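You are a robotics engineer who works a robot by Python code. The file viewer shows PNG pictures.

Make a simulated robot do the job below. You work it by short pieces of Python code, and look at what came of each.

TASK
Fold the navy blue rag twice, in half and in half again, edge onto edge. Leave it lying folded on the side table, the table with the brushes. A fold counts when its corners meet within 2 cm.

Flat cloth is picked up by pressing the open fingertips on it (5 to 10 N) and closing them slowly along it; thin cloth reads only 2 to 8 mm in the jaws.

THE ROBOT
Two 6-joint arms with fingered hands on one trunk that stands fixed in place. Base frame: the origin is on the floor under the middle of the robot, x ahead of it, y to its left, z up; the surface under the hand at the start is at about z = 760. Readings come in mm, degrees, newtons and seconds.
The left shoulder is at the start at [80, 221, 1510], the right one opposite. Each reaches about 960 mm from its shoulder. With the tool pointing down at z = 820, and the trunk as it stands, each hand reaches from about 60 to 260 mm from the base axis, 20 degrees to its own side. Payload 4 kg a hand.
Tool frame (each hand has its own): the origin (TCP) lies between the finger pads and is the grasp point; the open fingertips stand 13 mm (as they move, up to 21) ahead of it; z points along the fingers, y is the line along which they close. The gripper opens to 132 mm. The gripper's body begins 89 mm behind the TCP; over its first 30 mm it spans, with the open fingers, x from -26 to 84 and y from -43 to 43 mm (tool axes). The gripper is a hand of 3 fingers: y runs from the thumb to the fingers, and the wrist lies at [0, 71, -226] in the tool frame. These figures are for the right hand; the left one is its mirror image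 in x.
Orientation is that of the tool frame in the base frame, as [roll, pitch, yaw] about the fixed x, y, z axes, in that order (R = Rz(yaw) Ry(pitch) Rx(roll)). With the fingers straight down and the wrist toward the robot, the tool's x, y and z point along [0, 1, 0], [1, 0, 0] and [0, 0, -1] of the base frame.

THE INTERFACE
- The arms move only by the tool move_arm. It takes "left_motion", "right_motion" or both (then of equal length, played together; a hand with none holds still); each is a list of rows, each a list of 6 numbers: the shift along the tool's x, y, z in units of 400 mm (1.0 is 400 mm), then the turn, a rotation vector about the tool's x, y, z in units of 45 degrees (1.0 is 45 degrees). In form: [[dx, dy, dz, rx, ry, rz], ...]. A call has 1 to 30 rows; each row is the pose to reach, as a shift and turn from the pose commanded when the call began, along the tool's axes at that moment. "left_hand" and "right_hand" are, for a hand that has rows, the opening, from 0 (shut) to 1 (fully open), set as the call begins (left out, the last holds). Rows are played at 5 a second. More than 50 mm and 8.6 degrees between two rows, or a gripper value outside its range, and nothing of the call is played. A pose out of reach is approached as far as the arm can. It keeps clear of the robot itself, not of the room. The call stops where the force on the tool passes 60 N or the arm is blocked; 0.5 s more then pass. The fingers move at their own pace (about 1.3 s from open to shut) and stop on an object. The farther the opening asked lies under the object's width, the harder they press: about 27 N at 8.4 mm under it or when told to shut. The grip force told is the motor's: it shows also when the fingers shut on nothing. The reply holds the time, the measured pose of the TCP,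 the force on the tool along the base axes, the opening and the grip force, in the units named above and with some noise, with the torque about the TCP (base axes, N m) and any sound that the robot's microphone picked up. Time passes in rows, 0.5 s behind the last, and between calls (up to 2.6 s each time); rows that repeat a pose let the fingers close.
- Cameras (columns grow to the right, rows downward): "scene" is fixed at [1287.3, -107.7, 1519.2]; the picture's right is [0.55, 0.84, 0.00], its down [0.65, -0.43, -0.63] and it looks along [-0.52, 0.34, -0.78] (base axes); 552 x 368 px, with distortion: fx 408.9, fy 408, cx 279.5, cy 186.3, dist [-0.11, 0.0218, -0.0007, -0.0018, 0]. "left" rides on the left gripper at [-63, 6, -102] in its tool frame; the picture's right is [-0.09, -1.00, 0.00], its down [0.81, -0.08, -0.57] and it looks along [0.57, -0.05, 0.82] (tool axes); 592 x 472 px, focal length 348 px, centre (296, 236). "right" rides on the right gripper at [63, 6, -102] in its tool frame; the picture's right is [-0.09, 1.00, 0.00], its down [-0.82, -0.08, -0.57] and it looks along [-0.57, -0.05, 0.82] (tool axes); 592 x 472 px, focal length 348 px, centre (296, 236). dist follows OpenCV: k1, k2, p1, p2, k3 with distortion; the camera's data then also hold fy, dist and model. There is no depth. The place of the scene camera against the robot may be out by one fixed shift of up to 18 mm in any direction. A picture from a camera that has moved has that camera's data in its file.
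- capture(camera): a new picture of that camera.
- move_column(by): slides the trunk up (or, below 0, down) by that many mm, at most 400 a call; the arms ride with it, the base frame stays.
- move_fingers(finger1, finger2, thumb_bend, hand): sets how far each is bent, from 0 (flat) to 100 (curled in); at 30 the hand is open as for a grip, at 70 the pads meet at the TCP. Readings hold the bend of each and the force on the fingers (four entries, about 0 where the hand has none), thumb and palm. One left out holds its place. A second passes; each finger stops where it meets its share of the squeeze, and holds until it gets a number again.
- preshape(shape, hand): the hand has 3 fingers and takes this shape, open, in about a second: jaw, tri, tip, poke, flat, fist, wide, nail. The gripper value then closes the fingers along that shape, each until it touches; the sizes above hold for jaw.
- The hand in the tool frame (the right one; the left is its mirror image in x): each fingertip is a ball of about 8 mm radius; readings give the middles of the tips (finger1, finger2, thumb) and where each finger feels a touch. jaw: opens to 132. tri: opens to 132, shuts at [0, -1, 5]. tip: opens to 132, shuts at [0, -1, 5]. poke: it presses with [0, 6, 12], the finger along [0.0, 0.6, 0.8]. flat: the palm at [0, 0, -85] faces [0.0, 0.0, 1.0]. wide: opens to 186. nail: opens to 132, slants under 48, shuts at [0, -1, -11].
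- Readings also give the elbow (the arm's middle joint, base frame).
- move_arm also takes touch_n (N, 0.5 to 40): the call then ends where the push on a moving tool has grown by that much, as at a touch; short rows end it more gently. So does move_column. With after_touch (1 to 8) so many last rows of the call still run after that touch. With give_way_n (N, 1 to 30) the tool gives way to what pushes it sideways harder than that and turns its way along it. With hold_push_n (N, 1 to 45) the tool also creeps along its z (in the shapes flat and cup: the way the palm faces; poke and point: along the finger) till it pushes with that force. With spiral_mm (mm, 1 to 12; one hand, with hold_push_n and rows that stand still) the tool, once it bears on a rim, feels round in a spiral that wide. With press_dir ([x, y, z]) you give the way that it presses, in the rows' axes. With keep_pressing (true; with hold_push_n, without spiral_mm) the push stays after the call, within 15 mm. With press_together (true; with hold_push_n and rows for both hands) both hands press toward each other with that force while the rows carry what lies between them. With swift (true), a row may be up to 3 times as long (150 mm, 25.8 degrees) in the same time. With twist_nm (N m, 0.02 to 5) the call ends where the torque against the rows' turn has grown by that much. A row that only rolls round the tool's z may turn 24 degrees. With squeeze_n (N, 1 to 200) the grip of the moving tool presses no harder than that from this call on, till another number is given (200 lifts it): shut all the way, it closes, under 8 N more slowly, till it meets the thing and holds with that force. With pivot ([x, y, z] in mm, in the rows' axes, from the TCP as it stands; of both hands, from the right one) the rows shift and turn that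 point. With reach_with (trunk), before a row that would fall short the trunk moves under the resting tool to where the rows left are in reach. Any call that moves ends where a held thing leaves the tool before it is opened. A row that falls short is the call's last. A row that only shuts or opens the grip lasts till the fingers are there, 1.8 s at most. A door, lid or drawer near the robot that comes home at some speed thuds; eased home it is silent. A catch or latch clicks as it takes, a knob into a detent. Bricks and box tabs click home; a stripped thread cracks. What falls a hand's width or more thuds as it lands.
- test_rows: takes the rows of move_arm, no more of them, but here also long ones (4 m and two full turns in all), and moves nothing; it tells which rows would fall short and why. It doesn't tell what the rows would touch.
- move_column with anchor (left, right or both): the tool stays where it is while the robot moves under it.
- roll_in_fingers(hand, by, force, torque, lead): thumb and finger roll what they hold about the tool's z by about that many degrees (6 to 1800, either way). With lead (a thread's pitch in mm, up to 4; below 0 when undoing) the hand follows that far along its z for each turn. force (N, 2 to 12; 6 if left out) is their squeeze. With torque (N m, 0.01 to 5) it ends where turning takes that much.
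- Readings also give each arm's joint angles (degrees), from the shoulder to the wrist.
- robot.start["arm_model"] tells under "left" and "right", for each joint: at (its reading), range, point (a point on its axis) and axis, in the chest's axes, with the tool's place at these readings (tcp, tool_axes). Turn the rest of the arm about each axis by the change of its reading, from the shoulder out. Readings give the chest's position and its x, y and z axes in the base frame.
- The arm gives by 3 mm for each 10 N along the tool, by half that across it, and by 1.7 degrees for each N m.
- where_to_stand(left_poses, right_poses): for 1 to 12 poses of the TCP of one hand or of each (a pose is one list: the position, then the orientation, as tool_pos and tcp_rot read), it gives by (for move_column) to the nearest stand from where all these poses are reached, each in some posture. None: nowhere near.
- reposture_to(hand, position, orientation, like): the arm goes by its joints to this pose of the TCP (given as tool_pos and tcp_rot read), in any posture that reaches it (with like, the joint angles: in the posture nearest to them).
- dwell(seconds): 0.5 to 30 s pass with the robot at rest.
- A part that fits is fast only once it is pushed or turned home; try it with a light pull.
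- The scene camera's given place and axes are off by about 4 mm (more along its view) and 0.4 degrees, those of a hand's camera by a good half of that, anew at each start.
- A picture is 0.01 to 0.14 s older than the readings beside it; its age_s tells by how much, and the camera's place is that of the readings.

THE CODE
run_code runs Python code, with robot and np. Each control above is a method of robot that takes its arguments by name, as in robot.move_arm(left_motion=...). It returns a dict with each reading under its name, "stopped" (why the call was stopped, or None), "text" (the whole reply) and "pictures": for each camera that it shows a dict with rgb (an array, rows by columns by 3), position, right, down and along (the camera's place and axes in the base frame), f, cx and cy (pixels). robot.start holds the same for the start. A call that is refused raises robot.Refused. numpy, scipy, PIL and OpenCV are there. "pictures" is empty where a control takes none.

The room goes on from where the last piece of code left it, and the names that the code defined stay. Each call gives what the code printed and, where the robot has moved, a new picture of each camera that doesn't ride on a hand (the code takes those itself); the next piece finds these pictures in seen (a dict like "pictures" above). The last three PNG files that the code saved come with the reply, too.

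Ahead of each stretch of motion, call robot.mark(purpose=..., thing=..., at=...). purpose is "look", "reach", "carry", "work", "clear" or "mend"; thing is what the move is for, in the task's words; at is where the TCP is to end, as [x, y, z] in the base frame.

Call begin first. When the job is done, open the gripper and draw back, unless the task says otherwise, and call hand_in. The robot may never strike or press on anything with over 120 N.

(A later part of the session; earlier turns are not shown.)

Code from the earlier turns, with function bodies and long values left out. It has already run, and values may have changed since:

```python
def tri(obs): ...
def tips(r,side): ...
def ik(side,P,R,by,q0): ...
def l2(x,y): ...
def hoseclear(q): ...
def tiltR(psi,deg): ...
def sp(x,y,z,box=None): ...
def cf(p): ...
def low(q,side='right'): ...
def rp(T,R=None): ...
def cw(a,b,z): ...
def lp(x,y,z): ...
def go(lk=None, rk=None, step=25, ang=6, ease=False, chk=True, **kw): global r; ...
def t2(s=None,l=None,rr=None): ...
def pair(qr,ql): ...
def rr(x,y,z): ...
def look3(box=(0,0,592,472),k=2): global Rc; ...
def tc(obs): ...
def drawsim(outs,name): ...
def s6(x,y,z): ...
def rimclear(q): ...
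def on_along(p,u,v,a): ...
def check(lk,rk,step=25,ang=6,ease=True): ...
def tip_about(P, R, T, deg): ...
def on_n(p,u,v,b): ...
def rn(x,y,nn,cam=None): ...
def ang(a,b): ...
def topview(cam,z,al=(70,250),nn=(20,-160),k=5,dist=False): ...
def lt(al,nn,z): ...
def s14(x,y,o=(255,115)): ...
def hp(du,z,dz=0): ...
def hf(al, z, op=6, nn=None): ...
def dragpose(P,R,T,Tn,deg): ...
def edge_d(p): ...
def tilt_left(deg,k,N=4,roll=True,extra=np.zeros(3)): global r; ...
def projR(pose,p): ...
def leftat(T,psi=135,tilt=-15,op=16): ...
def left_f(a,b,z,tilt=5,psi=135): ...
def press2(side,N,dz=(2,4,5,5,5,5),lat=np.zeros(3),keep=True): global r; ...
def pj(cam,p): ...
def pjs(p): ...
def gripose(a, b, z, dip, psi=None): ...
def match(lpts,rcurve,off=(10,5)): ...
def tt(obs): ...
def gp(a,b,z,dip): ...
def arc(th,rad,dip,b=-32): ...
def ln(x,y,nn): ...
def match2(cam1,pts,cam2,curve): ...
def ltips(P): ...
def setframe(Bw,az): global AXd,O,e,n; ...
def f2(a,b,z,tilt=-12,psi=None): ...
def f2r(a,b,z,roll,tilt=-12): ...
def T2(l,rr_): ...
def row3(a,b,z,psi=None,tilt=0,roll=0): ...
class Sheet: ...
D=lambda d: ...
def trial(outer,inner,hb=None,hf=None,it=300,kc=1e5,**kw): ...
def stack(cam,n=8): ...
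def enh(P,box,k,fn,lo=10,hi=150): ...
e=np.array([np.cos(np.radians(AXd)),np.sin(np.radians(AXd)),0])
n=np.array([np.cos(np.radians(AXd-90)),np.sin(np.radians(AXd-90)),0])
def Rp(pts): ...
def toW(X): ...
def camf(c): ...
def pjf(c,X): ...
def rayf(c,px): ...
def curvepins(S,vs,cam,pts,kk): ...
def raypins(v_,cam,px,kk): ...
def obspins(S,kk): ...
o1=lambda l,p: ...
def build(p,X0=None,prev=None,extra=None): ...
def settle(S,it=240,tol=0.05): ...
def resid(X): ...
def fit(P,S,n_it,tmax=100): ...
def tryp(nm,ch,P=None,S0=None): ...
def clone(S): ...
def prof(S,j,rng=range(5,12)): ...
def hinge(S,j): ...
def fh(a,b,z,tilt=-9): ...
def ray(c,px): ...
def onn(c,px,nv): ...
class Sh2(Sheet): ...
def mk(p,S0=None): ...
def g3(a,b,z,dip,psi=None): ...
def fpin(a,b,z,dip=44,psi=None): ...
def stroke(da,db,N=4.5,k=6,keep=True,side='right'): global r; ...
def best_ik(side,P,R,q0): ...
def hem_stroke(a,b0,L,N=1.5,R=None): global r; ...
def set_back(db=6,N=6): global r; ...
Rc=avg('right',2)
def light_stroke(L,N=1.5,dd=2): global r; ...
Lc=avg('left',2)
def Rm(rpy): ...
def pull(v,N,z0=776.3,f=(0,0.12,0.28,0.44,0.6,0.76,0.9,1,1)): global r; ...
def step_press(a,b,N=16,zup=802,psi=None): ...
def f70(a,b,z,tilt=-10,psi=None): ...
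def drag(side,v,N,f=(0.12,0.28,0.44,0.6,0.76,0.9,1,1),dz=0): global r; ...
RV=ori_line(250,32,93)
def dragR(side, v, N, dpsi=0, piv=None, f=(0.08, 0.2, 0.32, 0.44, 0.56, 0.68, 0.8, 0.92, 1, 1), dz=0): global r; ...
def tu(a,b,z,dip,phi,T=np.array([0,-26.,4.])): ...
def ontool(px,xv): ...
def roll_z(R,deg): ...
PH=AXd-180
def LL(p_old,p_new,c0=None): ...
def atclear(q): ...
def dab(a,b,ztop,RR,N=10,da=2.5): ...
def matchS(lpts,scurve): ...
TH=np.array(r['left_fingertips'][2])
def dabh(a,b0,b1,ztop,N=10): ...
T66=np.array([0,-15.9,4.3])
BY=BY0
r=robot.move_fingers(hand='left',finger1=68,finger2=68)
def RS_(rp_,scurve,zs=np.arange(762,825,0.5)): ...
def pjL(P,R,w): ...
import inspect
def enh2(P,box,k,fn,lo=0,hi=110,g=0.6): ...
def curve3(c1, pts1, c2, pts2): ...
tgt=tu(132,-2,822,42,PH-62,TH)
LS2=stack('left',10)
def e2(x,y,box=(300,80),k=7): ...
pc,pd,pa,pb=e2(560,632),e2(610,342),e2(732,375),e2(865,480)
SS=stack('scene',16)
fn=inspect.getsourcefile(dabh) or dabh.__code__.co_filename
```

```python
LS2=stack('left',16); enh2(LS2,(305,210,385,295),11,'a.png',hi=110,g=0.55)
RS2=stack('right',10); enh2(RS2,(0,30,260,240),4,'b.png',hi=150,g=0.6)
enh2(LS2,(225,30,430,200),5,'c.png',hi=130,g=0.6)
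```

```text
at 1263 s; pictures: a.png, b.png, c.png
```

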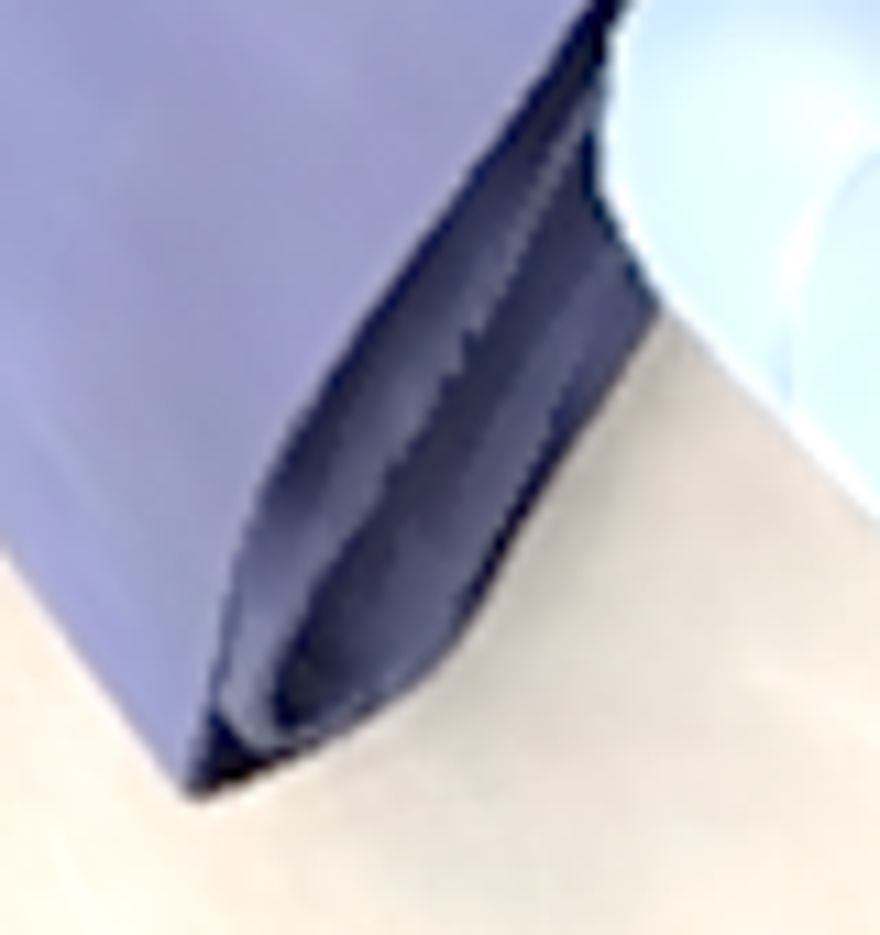

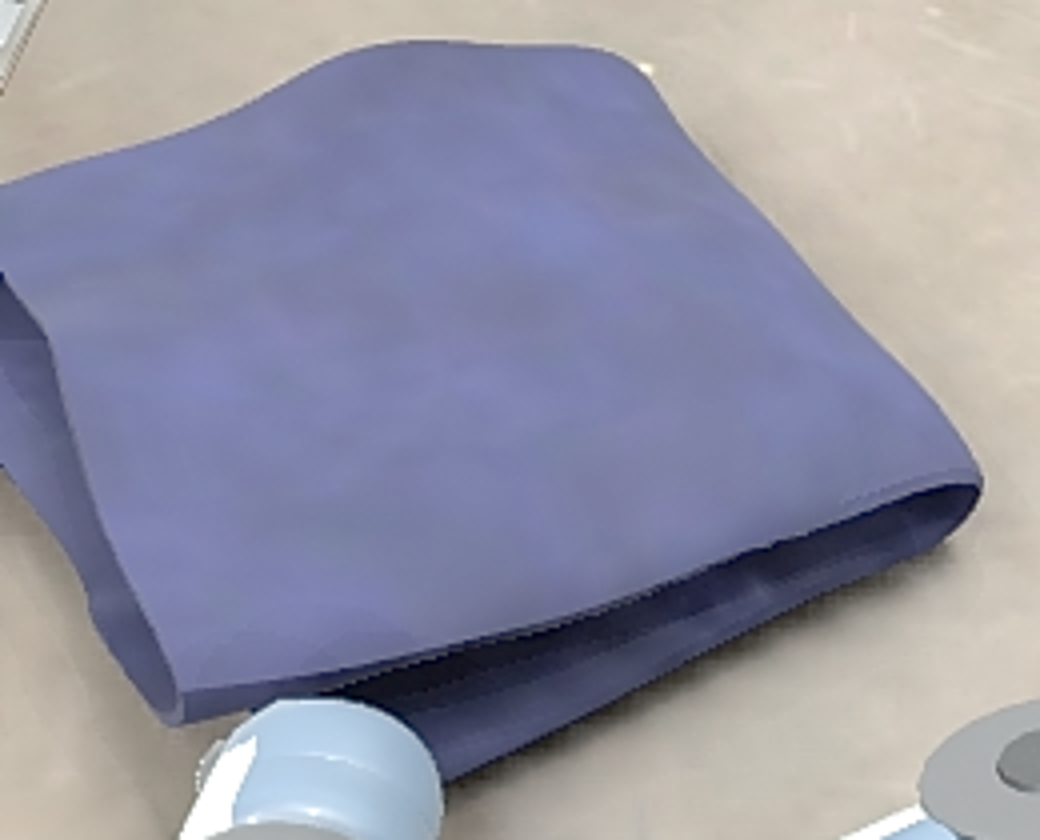

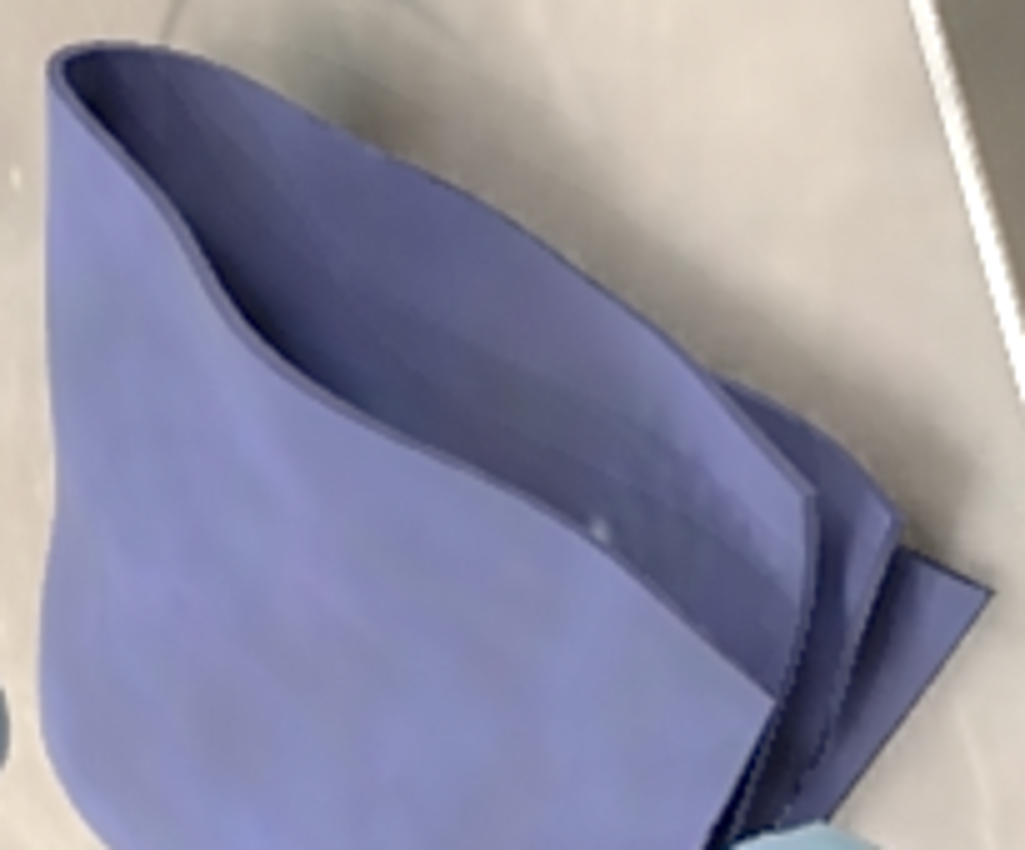

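```python
ang=np.radians(-12); e_=np.cos(ang)*e+np.sin(ang)*n; n_=-np.sin(ang)*e+np.cos(ang)*n; O_=cw(-1,-105,0)
def cw2(a,b,z): p=O_+a*e_+b*n_; p[2]=z; return p
def cf2(p): q=np.array(p,float)-O_; return np.array([q@e_,q@n_,q[2]]).round(1)
def c2(c): return cf2(cw(*c))
Rp=lambda pts:[((x/4)*2+9,(30+y/4)*2+3) for x,y in pts]
Lp=lambda pts:[((225+x/5)*2,(30+y/5)*2) for x,y in pts]
Cr=Rp([(178,692),(140,610),(105,520),(78,430),(52,345),(30,310),(0,270)])
Cl=Lp([(50,70),(100,135),(160,205),(200,275),(240,335),(300,390),(370,430),(470,472),(550,520),(620,572),(700,640),(773,700)])
Dr=Rp([(168,722),(130,680),(92,615),(80,570),(50,525),(0,465)])
Dl=Lp([(60,50),(130,44),(220,68),(300,112),(400,160),(500,215),(580,275),(660,330),(720,385),(810,492)])
for d,p in curve3(Rc,Cr,Lc,Cl): print('C',round(d,1),c2(p))
for d,p in curve3(Rc,Dr,Lc,Dl): print('D',round(d,1),c2(p))
for nm,p in dict(A=(129.1,-32.8,771),B=(127.6,-22.8,764),C=(114,-25.8,782.8),D=(127.8,-38.6,777.8),NR=(109,-129,798),NL=(98.2,-129.8,769)).items(): print(nm,c2(p),round(edge_d(cw(*p)),1))
print('base hem',[c2(rr(x+9,y+3,767)).tolist() for x,y in [(225,450),(300,415),(400,370),(465,340)]])
```

```text
C 3.4 [110.9  -1.3 802.2]
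C 0.0 [111.2   6.6 806.1]
C 0.0 [109.1  19.2 806.3]
C 0.0 [106.1  32.  806.6]
C 0.0 [103.3  44.6 806.9]
C 0.0 [103.   50.9 806.6]
C 0.0 [102.3  70.6 796.1]
D 1.9 [113.9   7.1 786.1]
D 0.8 [115.3  11.4 789.8]
D 0.0 [115.1   7.6 806.7]
D 0.0 [113.4  42.  774.3]
D 0.0 [113.4  50.9 773.9]
D 0.0 [114.2  61.8 775.2]
A [112.2  97.7 771. ] 13.4
B [108.7 107.1 764. ] 10.5
C [ 96.  101.4 782.8] 24.0
D [112.2  91.7 777.8] 17.0
NR [112.6  -0.6 798. ] 72.5
NL [102.2  -3.6 769. ] 82.6
base hem [[90.8, -5.5, 767.0], [69.0, -6.0, 767.0], [36.0, -7.3, 767.0], [11.5, -7.9, 767.0]]
at 1263 s; pictures: none, as the robot has not moved
```

```python
def tu2(a,b,z,dip,phi,T): 
    R=tiltR(phi,90-dip); return (cw2(a,b,z)-R@T,R)
LH=24
ql0=np.array(r['left_joint angles']); qr0=np.array(r['right_joint angles'])
for pin in (60,75):
  for nm in ('RV','RQe'):
    qr,e2_=ik('right',*rp(cw2(pin,2,772),globals()[nm]),BY,qr0)
    print(pin,nm,round(e2_,1),rimclear(qr),hoseclear(qr),atclear(qr),low(qr))
    for ph in (-12,3,18):
        out=[]
        for (a,b,z) in ((128,55,790),(82,84,784)):
            ql,e1=ik('left',*tu2(a,b,z,42,PH+ph,T66),BY,ql0); out.append((round(e1,1),pair(qr,ql)[0:2],pair(qr,ql)[3]))
        print('   ',ph,out)
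```

```text
60 RV 0.0 53 (83, 11) 83 898
    -12 [(np.float64(0.0), (46, 'thumb'), 'fing'), (np.float64(0.0), (52, 'thumb'), 'fing')]
    3 [(np.float64(0.0), (49, 'thumb'), 'fing'), (np.float64(0.0), (57, 'thumb'), 'fing')]
    18 [(np.float64(0.0), (53, 'thumb'), 'fing'), (np.float64(0.0), (64, 'thumb'), 'fing')]
60 RQe 0.0 47 (122, 11) 102 878
    -12 [(np.float64(0.0), (45, 'thumb2'), 'fing'), (np.float64(0.0), (52, 'thumb'), 'fing')]
    3 [(np.float64(0.0), (49, 'thumb'), 'fing'), (np.float64(0.0), (57, 'thumb'), 'fing')]
    18 [(np.float64(0.0), (51, 'h110'), 'cam'), (np.float64(0.0), (54, 'h110'), 'cam')]
75 RV 0.0 47 (91, 11) 97 889
    -12 [(np.float64(0.0), (39, 'thumb'), 'fing'), (np.float64(0.0), (53, 'thumb'), 'fing')]
    3 [(np.float64(0.0), (42, 'thumb'), 'fing'), (np.float64(0.0), (59, 'thumb'), 'fing')]
    18 [(np.float64(0.0), (47, 'thumb'), 'fing'), (np.float64(0.0), (60, 'cam'), 'cam')]
75 RQe 0.0 40 (132, 11) 116 871
    -12 [(np.float64(0.0), (39, 'thumb'), 'fing'), (np.float64(0.0), (53, 'thumb'), 'fing')]
    3 [(np.float64(0.0), (42, 'thumb'), 'fing'), (np.float64(0.0), (59, 'thumb'), 'fing')]
    18 [(np.float64(0.0), (43, 'h110'), 'cam'), (np.float64(0.0), (48, 'cam'), 'cam')]
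at 1263 s; pictures: none, as the robot has not moved
```

```python
PHW=PH+18
kL=[tu2(135,85,815,42,PH-20,TH),tu2(133,56,800,42,PHW,TH)]
kR=[rp(cw2(86,-40,806),RV),rp(cw2(80,-20,784),RV)]
robot.mark(purpose='mend',thing='navy blue rag',at=kL[-1][0].round().tolist())
go(kL,kR,step=16,ang=8)
look3()
```

```text
rows 11 err 0.0 gap 69.0 hose 60.0 low 864.0
t 1265.8 None L [[95.9, -77.3, 846.6], [103.1, -53.7, 846.4], [141.0, -79.4, 799.8]] [-0.1, -0.2, 0.6] R thumb [73.5, -143.6, 784.4] [-0.4, -0.6, -0.2]
at 1266 s; pictures: scene, b.png, c.png, a.png
```

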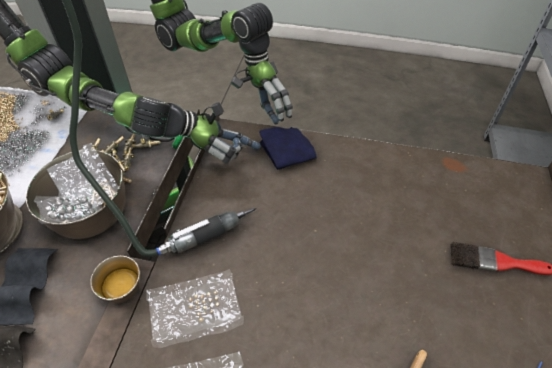

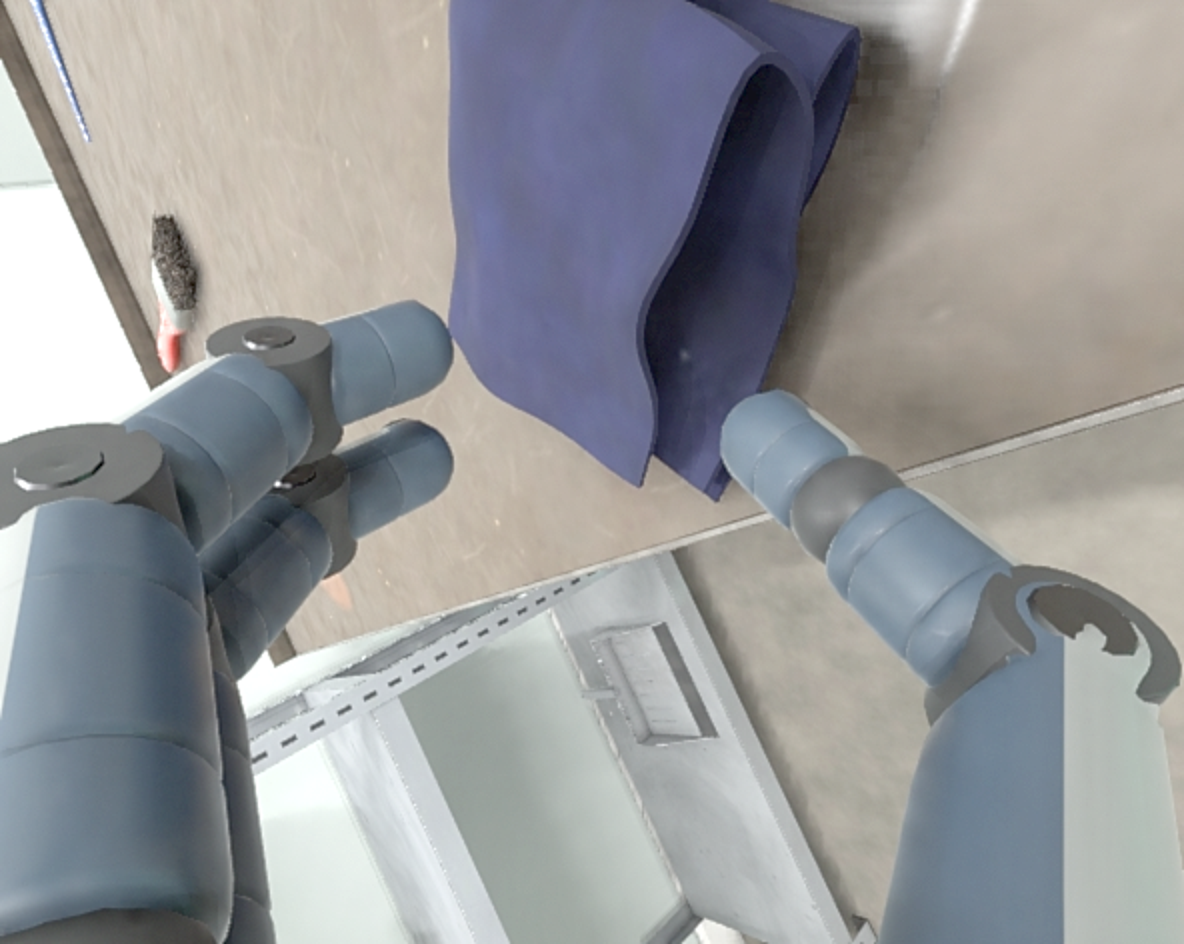

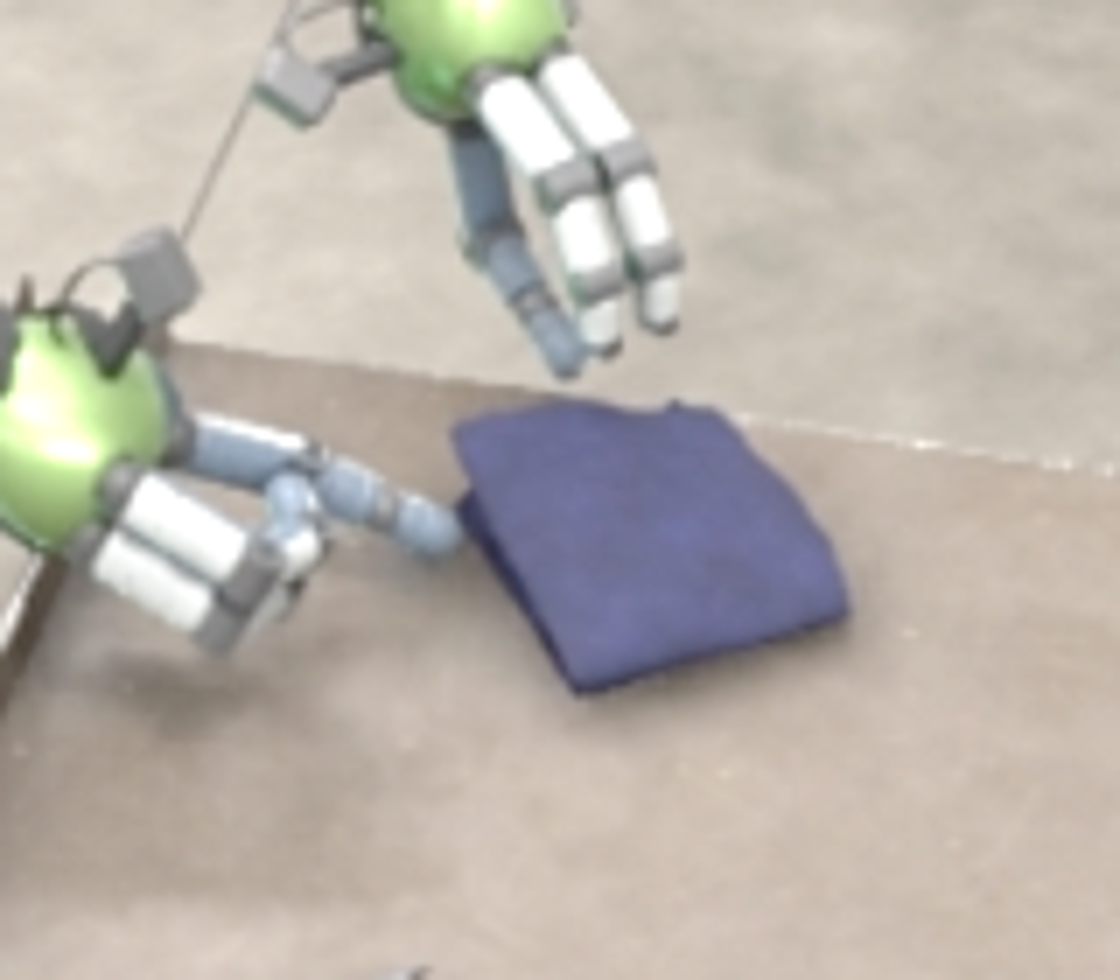

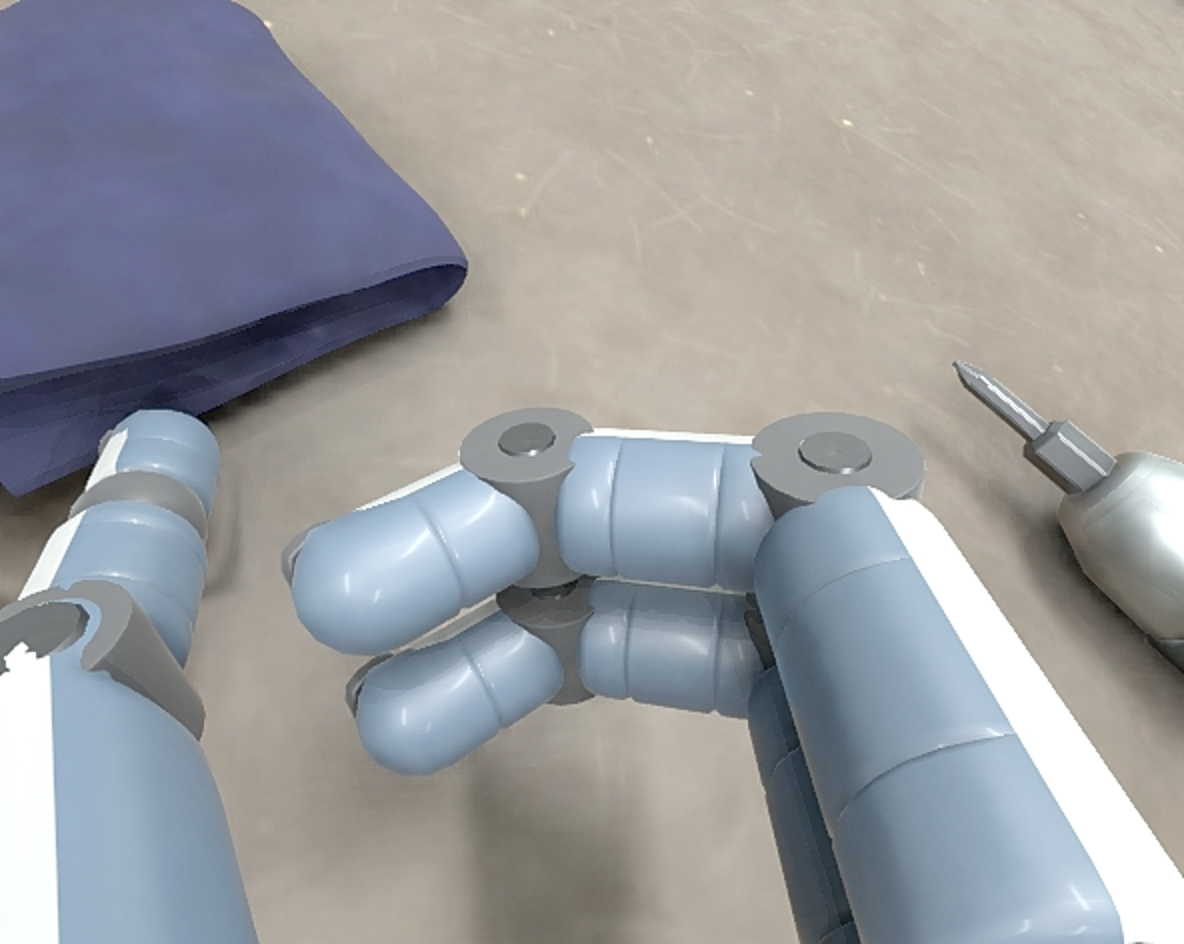

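```python
L_prev=LS2
def t3(obs): 
    X,res=tri([(c,*l2(*p)) for c,p in obs]); return cf2(X).tolist(),res
print('C',t3([(L_prev,pc),(Lc,(641,486))]))
print('D',t3([(L_prev,pd),(Lc,(713,491))]))
print('A',t3([(L_prev,pa),(Lc,(717,501))]))
print('NL',t3([(Lc,(857,28)),(Rc,(17+9,497+3))]))
print('NR',t3([(Lc,(772,55)),(L_prev,(478,80))]))
print('base hem',[c2(rr(x+9,y+3,767)).tolist() for x,y in [(17,497),(80,474),(200,417),(300,370),(400,328)]])
print('flap hem',[c2(rr(x+9,y+3,z)).tolist() for x,y,z in [(0,385,793),(120,362,791),(240,322,788)]])
LS3=stack('left',10); enh2(LS3,(300,190,400,270),10,'a.png',hi=130)
```

```text
C ([95.8, 101.1, 782.7], [0.3, 0.3])
D ([112.7, 91.9, 777.7], [0.5, 0.5])
A ([112.6, 98.2, 772.3], [0.2, 0.2])
NL ([105.9, -6.1, 770.3], [0.8, 0.8])
NR ([110.6, -2.0, 799.7], [0.3, 0.3])
base hem [[106.7, -4.7, 767.0], [96.0, -5.9, 767.0], [71.9, -5.5, 767.0], [48.4, -5.2, 767.0], [22.1, -6.1, 767.0]]
flap hem [[97.5, -1.2, 793.0], [80.3, -4.2, 791.0], [58.1, -3.5, 788.0]]
at 1266 s; pictures: a.png
```

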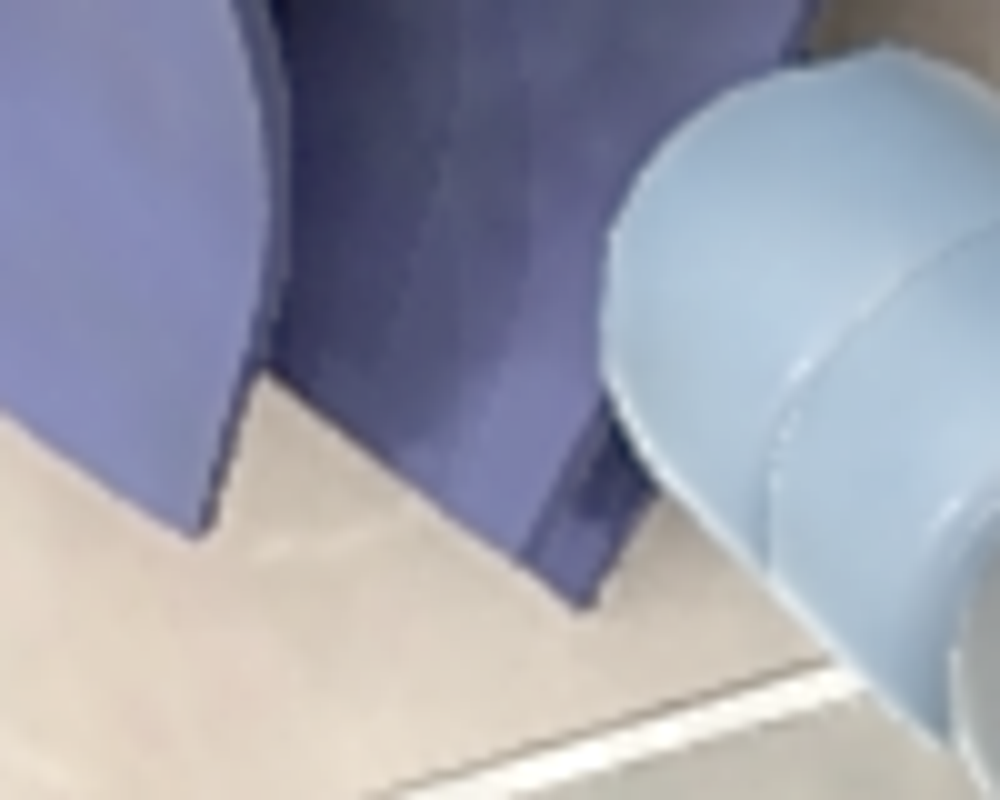

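```python
print('D',t3([(L_prev,pd),(Lc,(705,492))]))
print('A?',t3([(L_prev,pa),(Lc,(718,501))]))
print('B?',t3([(L_prev,pb),(Lc,(718,501))]))
print('D?',t3([(L_prev,pd),(Lc,(718,501))]))
def pj(c,P):
    d=np.array(P)-np.array(c['position']); x=d@np.array(c['right']); y=d@np.array(c['down']); z=d@np.array(c['along'])
    return (round((c['cx']+c['f']*x/z+.5)*2),round((c['cy']+c['f']*y/z+.5)*2))
for nm,p in dict(A=(112.2,97.7,771),B=(108.7,107.1,764),C=(96,101.4,782.8),D=(112.2,91.7,777.8)).items(): print(nm,pj(Lc,cw2(*p)))
```

```text
D ([112.3, 92.2, 778.9], [0.3, 0.3])
A? ([112.7, 98.1, 772.1], [0.1, 0.1])
B? ([107.9, 106.5, 762.7], [0.2, 0.2])
D? ([114.4, 92.7, 778.9], [1.5, 1.5])
A (720, 497)
B (717, 506)
C (642, 488)
D (709, 489)
at 1266 s; pictures: none, as the robot has not moved
```

```python
tgt=rp(cw2(78,2.5,772),RV)
robot.mark(purpose='mend',thing='navy blue rag',at=tgt[0].round().tolist())
go(None,[rp(cw2(79,-8,782),RV),rp(cw2(78,2.5,779.5),RV)],step=8,chk=False)
print(cf2(tips(r,'right')[2]))
press2('right',6,dz=(2,4,6,8,8,8))
print(cf2(tips(r,'right')[2]))
look3()
```

```text
t 1267.4 None L [[95.6, -77.3, 846.5], [102.8, -53.7, 846.3], [140.6, -79.4, 799.7]] [0.4, 0.1, 0.3] R thumb [75.8, -118.2, 779.5] [-0.1, -0.2, -0.4]
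[ 77.9   3.1 779.5]
t 1268.7 None L [[95.7, -77.3, 846.3], [102.9, -53.8, 846.1], [140.7, -79.4, 799.5]] [0.1, -0.4, 0.3] R thumb [75.7, -117.4, 771.9] [-0.8, 0.0, 6.8]
[ 77.6   3.8 771.9]
at 1269 s; pictures: scene, b.png, c.png, a.png
```

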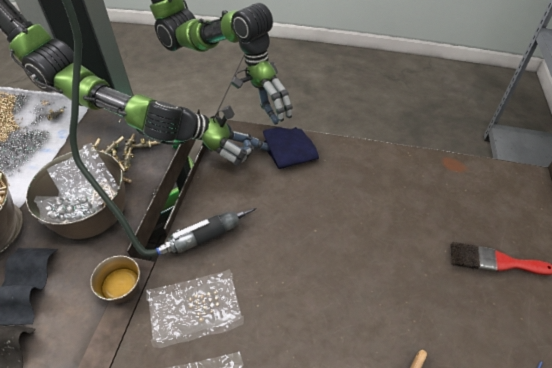

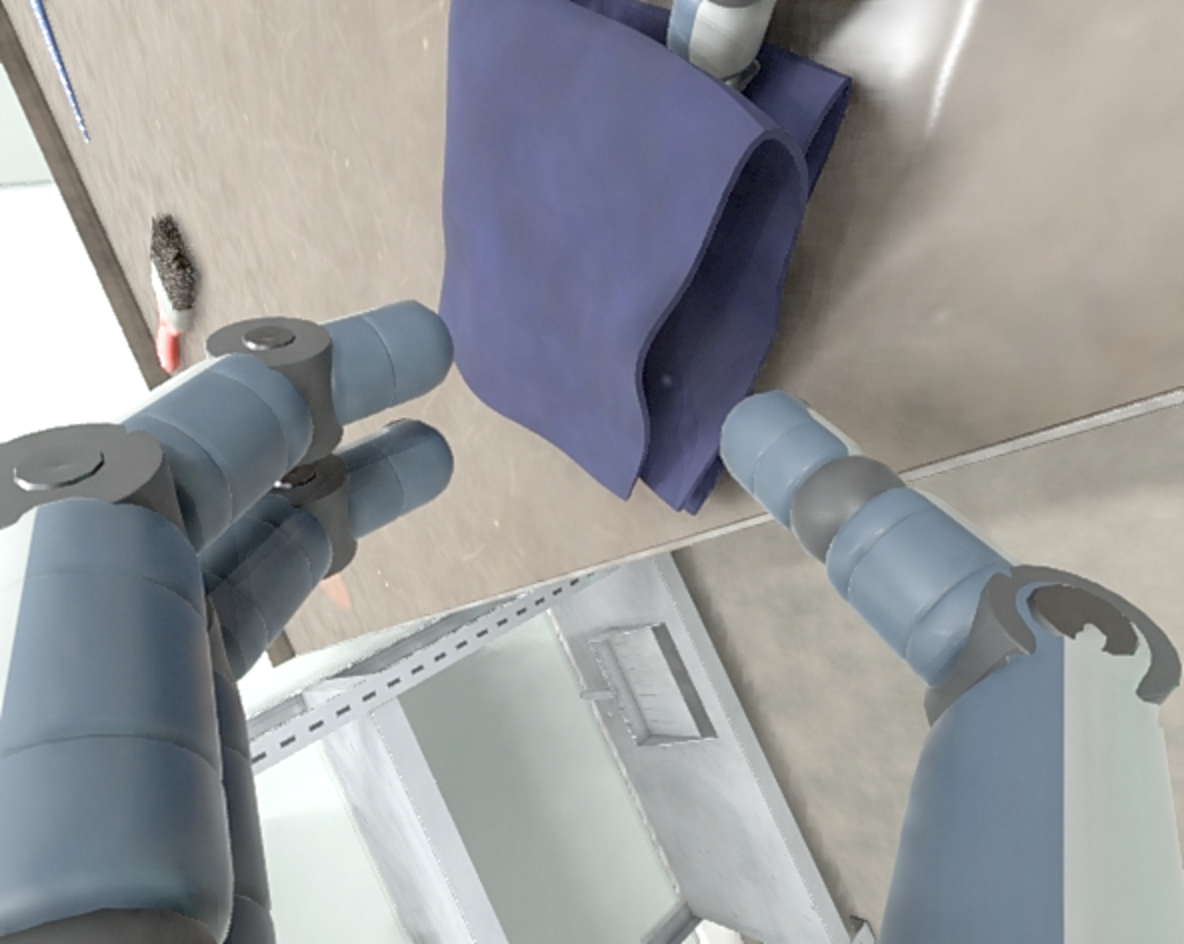

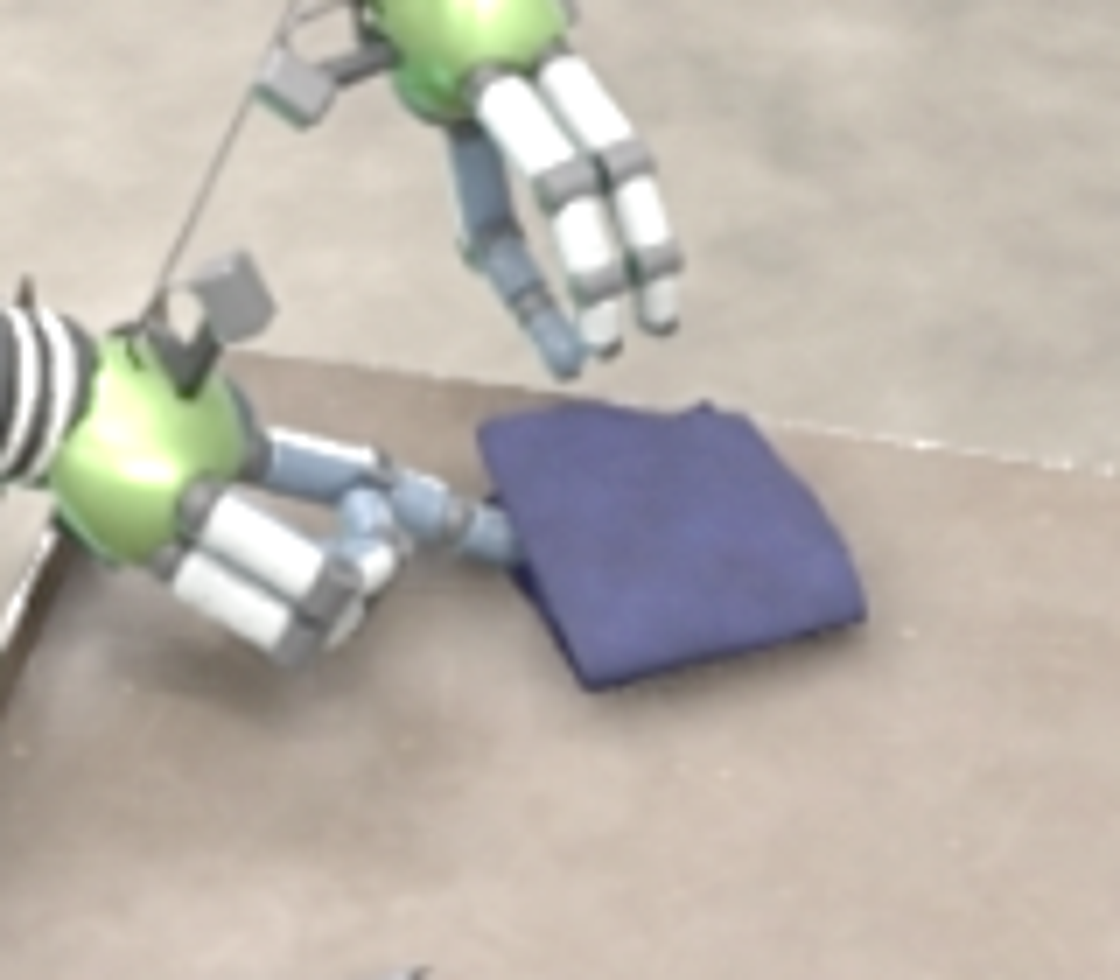

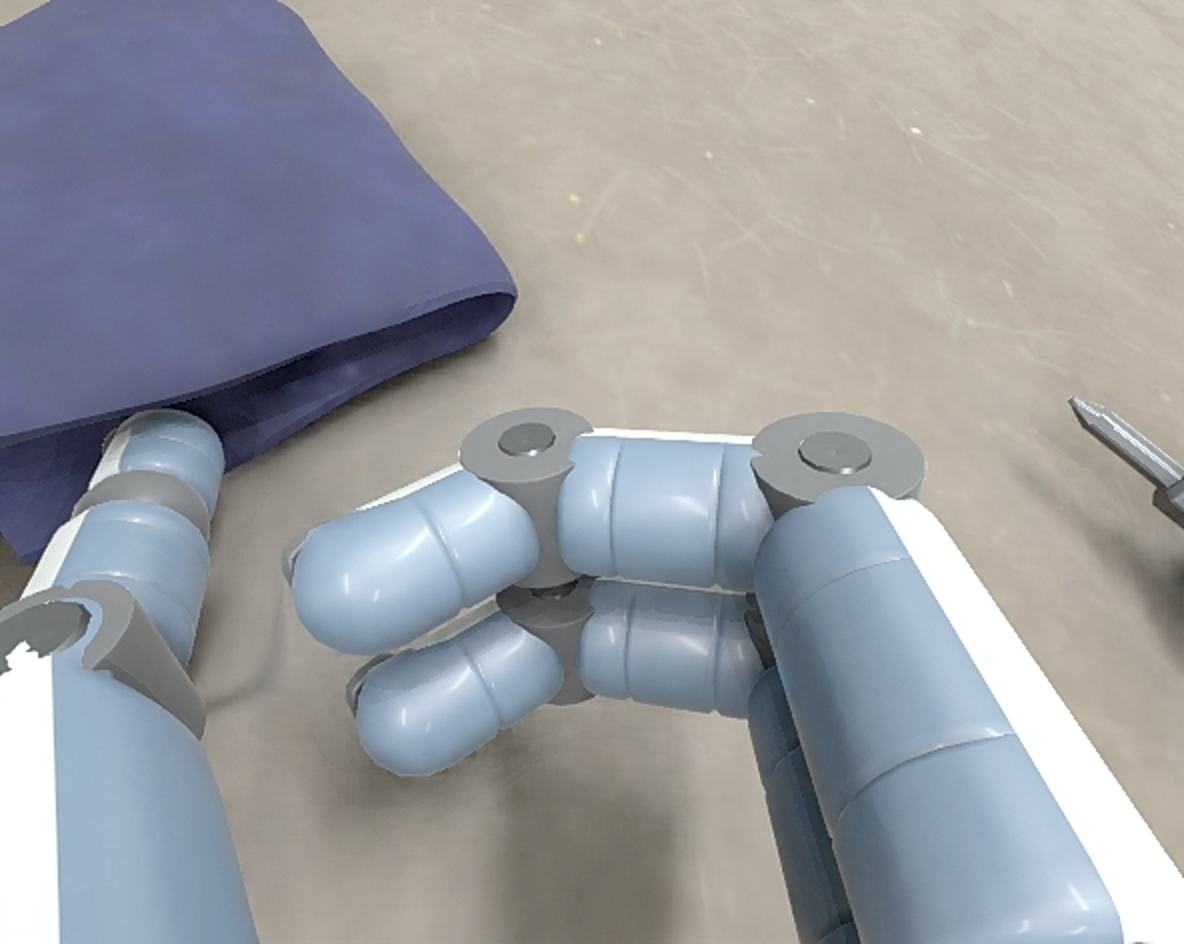

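```python
def sl(s,l): 
    a,b=t2(s=s,l=l); return c2(a).tolist(),b
print('C',sl((745,412),(628,499)),'D',sl((706,402),(680,510)))
print('A',c2(lp(694,515,772)),edge_d(cw(*lp(694,515,772))))
print('NL',t3([(Lc,(849,77)),(Rc,(22+9,562+3))]),'NR',sl((477,432),(772,130)))
print('base hem',[c2(rr(x+9,y+3,764)).tolist() for x,y in [(228,470),(300,425),(400,375),(480,345)]])
print('F',c2(cf(sp(864,615,773))),'J',c2(cf(sp(595,688,770))))
LS3=stack('left',10); enh2(LS3,(290,195,390,275),10,'a.png',hi=130)
```

```text
C ([91.4, 110.1, 781.6], 0.7) D ([106.6, 102.3, 778.3], 0.4)
A [107.2 107.2 772. ] 11.557728659287772
NL ([105.8, 1.8, 768.1], [0.1, 0.1]) NR ([110.9, 9.1, 795.4], 0.9)
base hem [[71.3, 1.8, 764.0], [55.1, 3.4, 764.0], [31.1, 3.2, 764.0], [10.8, 0.8, 764.0]]
F [-11.7 105.4 773. ] J [ -0.    4.9 770. ]
at 1269 s; pictures: a.png
```

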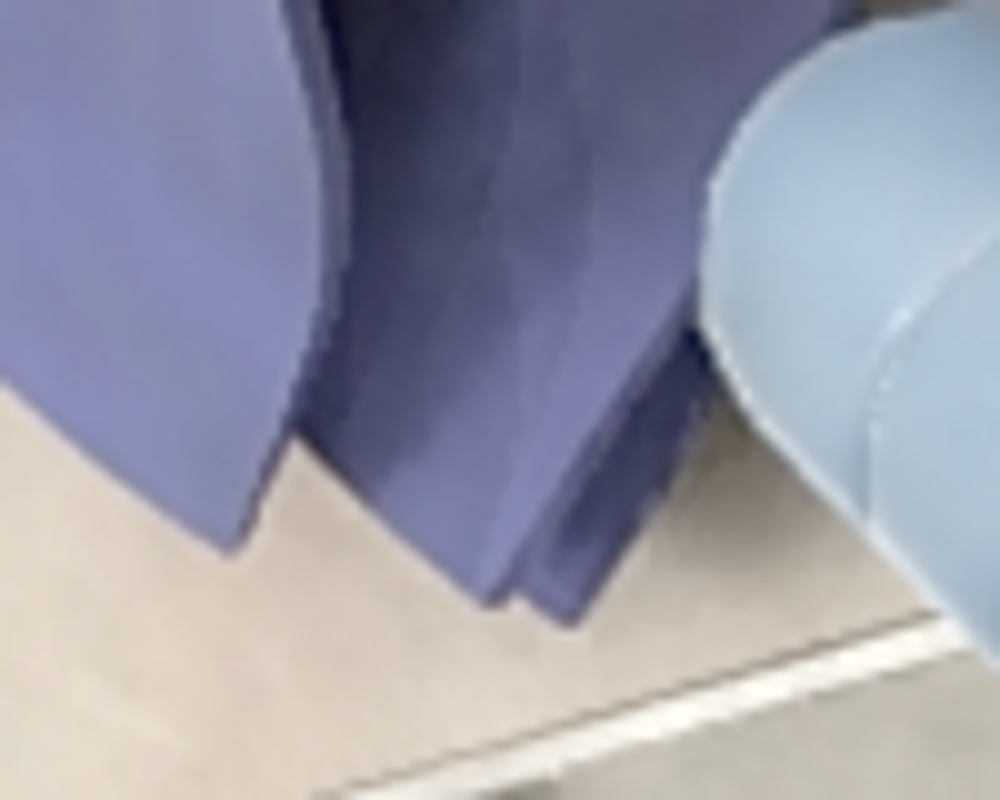

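```python
print([c2(lp(x,y,765)).tolist() for x,y in [(765,45),(800,57),(849,77),(668,12),(640,3)]])
print('thumb ball px',pj(Lc,tips(r,'right')[2]),'contact px',pj(Lc,tips(r,'right')[2]-np.array([0,0,8.])))
enh2(LS3,(300,0,440,110),8,'a.png',hi=200,g=0.6)
RS3=stack('right',6); enh2(RS3,(0,150,200,300),5,'b.png',hi=200,g=0.6)
```

```text
[[83.8, 1.5, 765.0], [92.5, 1.7, 765.0], [103.9, 2.3, 765.0], [56.6, 1.1, 765.0], [47.7, 1.0, 765.0]]
thumb ball px (716, 50) contact px (741, 51)
at 1269 s; pictures: a.png, b.png
```

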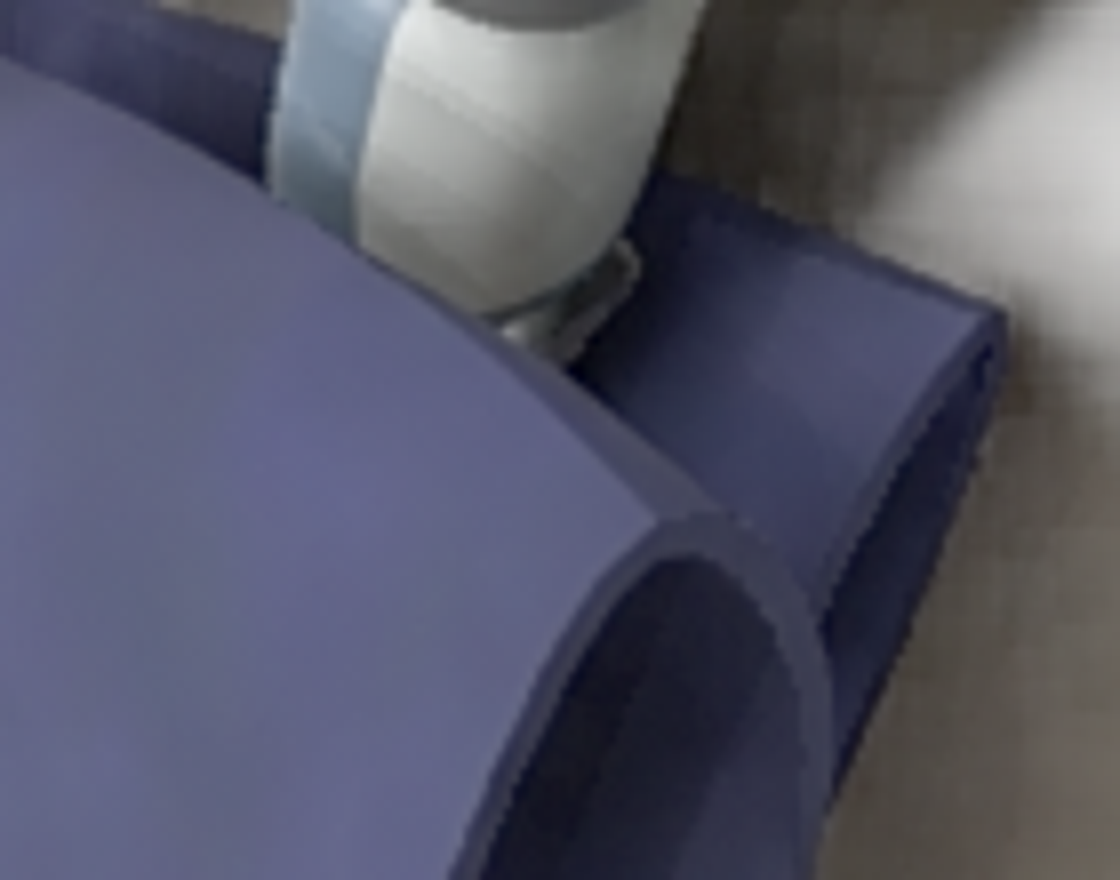

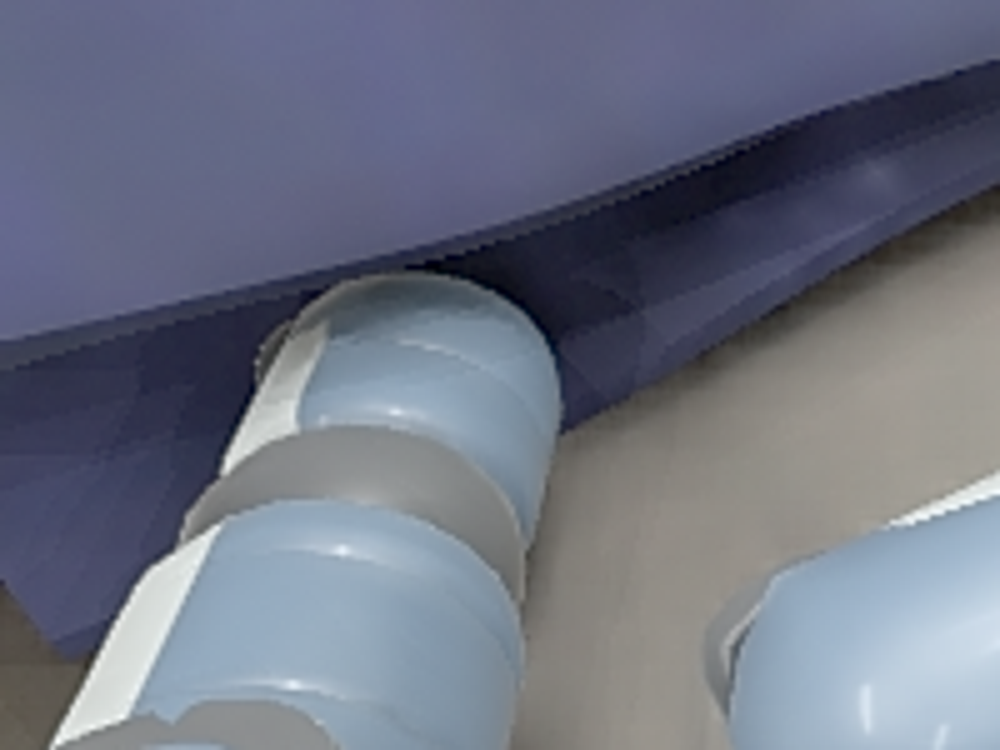

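```python
PHW=PH+12
tgt=tu2(77,93,782.5,42,PHW,T66)
robot.mark(purpose='mend',thing='navy blue rag',at=tgt[0].round().tolist())
r=robot.move_fingers(hand='left',thumb_bend=66); print(r['left_bend'],r['left_fingertips'])
go([tu2(124,62,792,42,PHW,T66),tu2(114,67,786,42,PHW,T66),tu2(100,75,783,42,PHW,T66)],None,step=9,chk=False)
print(cf2(tips(r,'left')[2]))
look3()
```

```text
[56.0, 56.0, 66.0] [[-12.2, 31.4, 4.8], [12.4, 31.5, 5.3], [-0.2, -16.1, 4.2]]
t 1271.4 None L [[81.0, -57.4, 816.3], [85.6, -33.3, 816.0], [115.1, -52.3, 781.4]] [0.7, -0.5, -0.1] R thumb [75.9, -117.3, 772.1] [-0.9, -0.7, 6.7]
[102.6  75.6 781.4]
at 1271 s; pictures: scene, b.png, c.png, a.png
```

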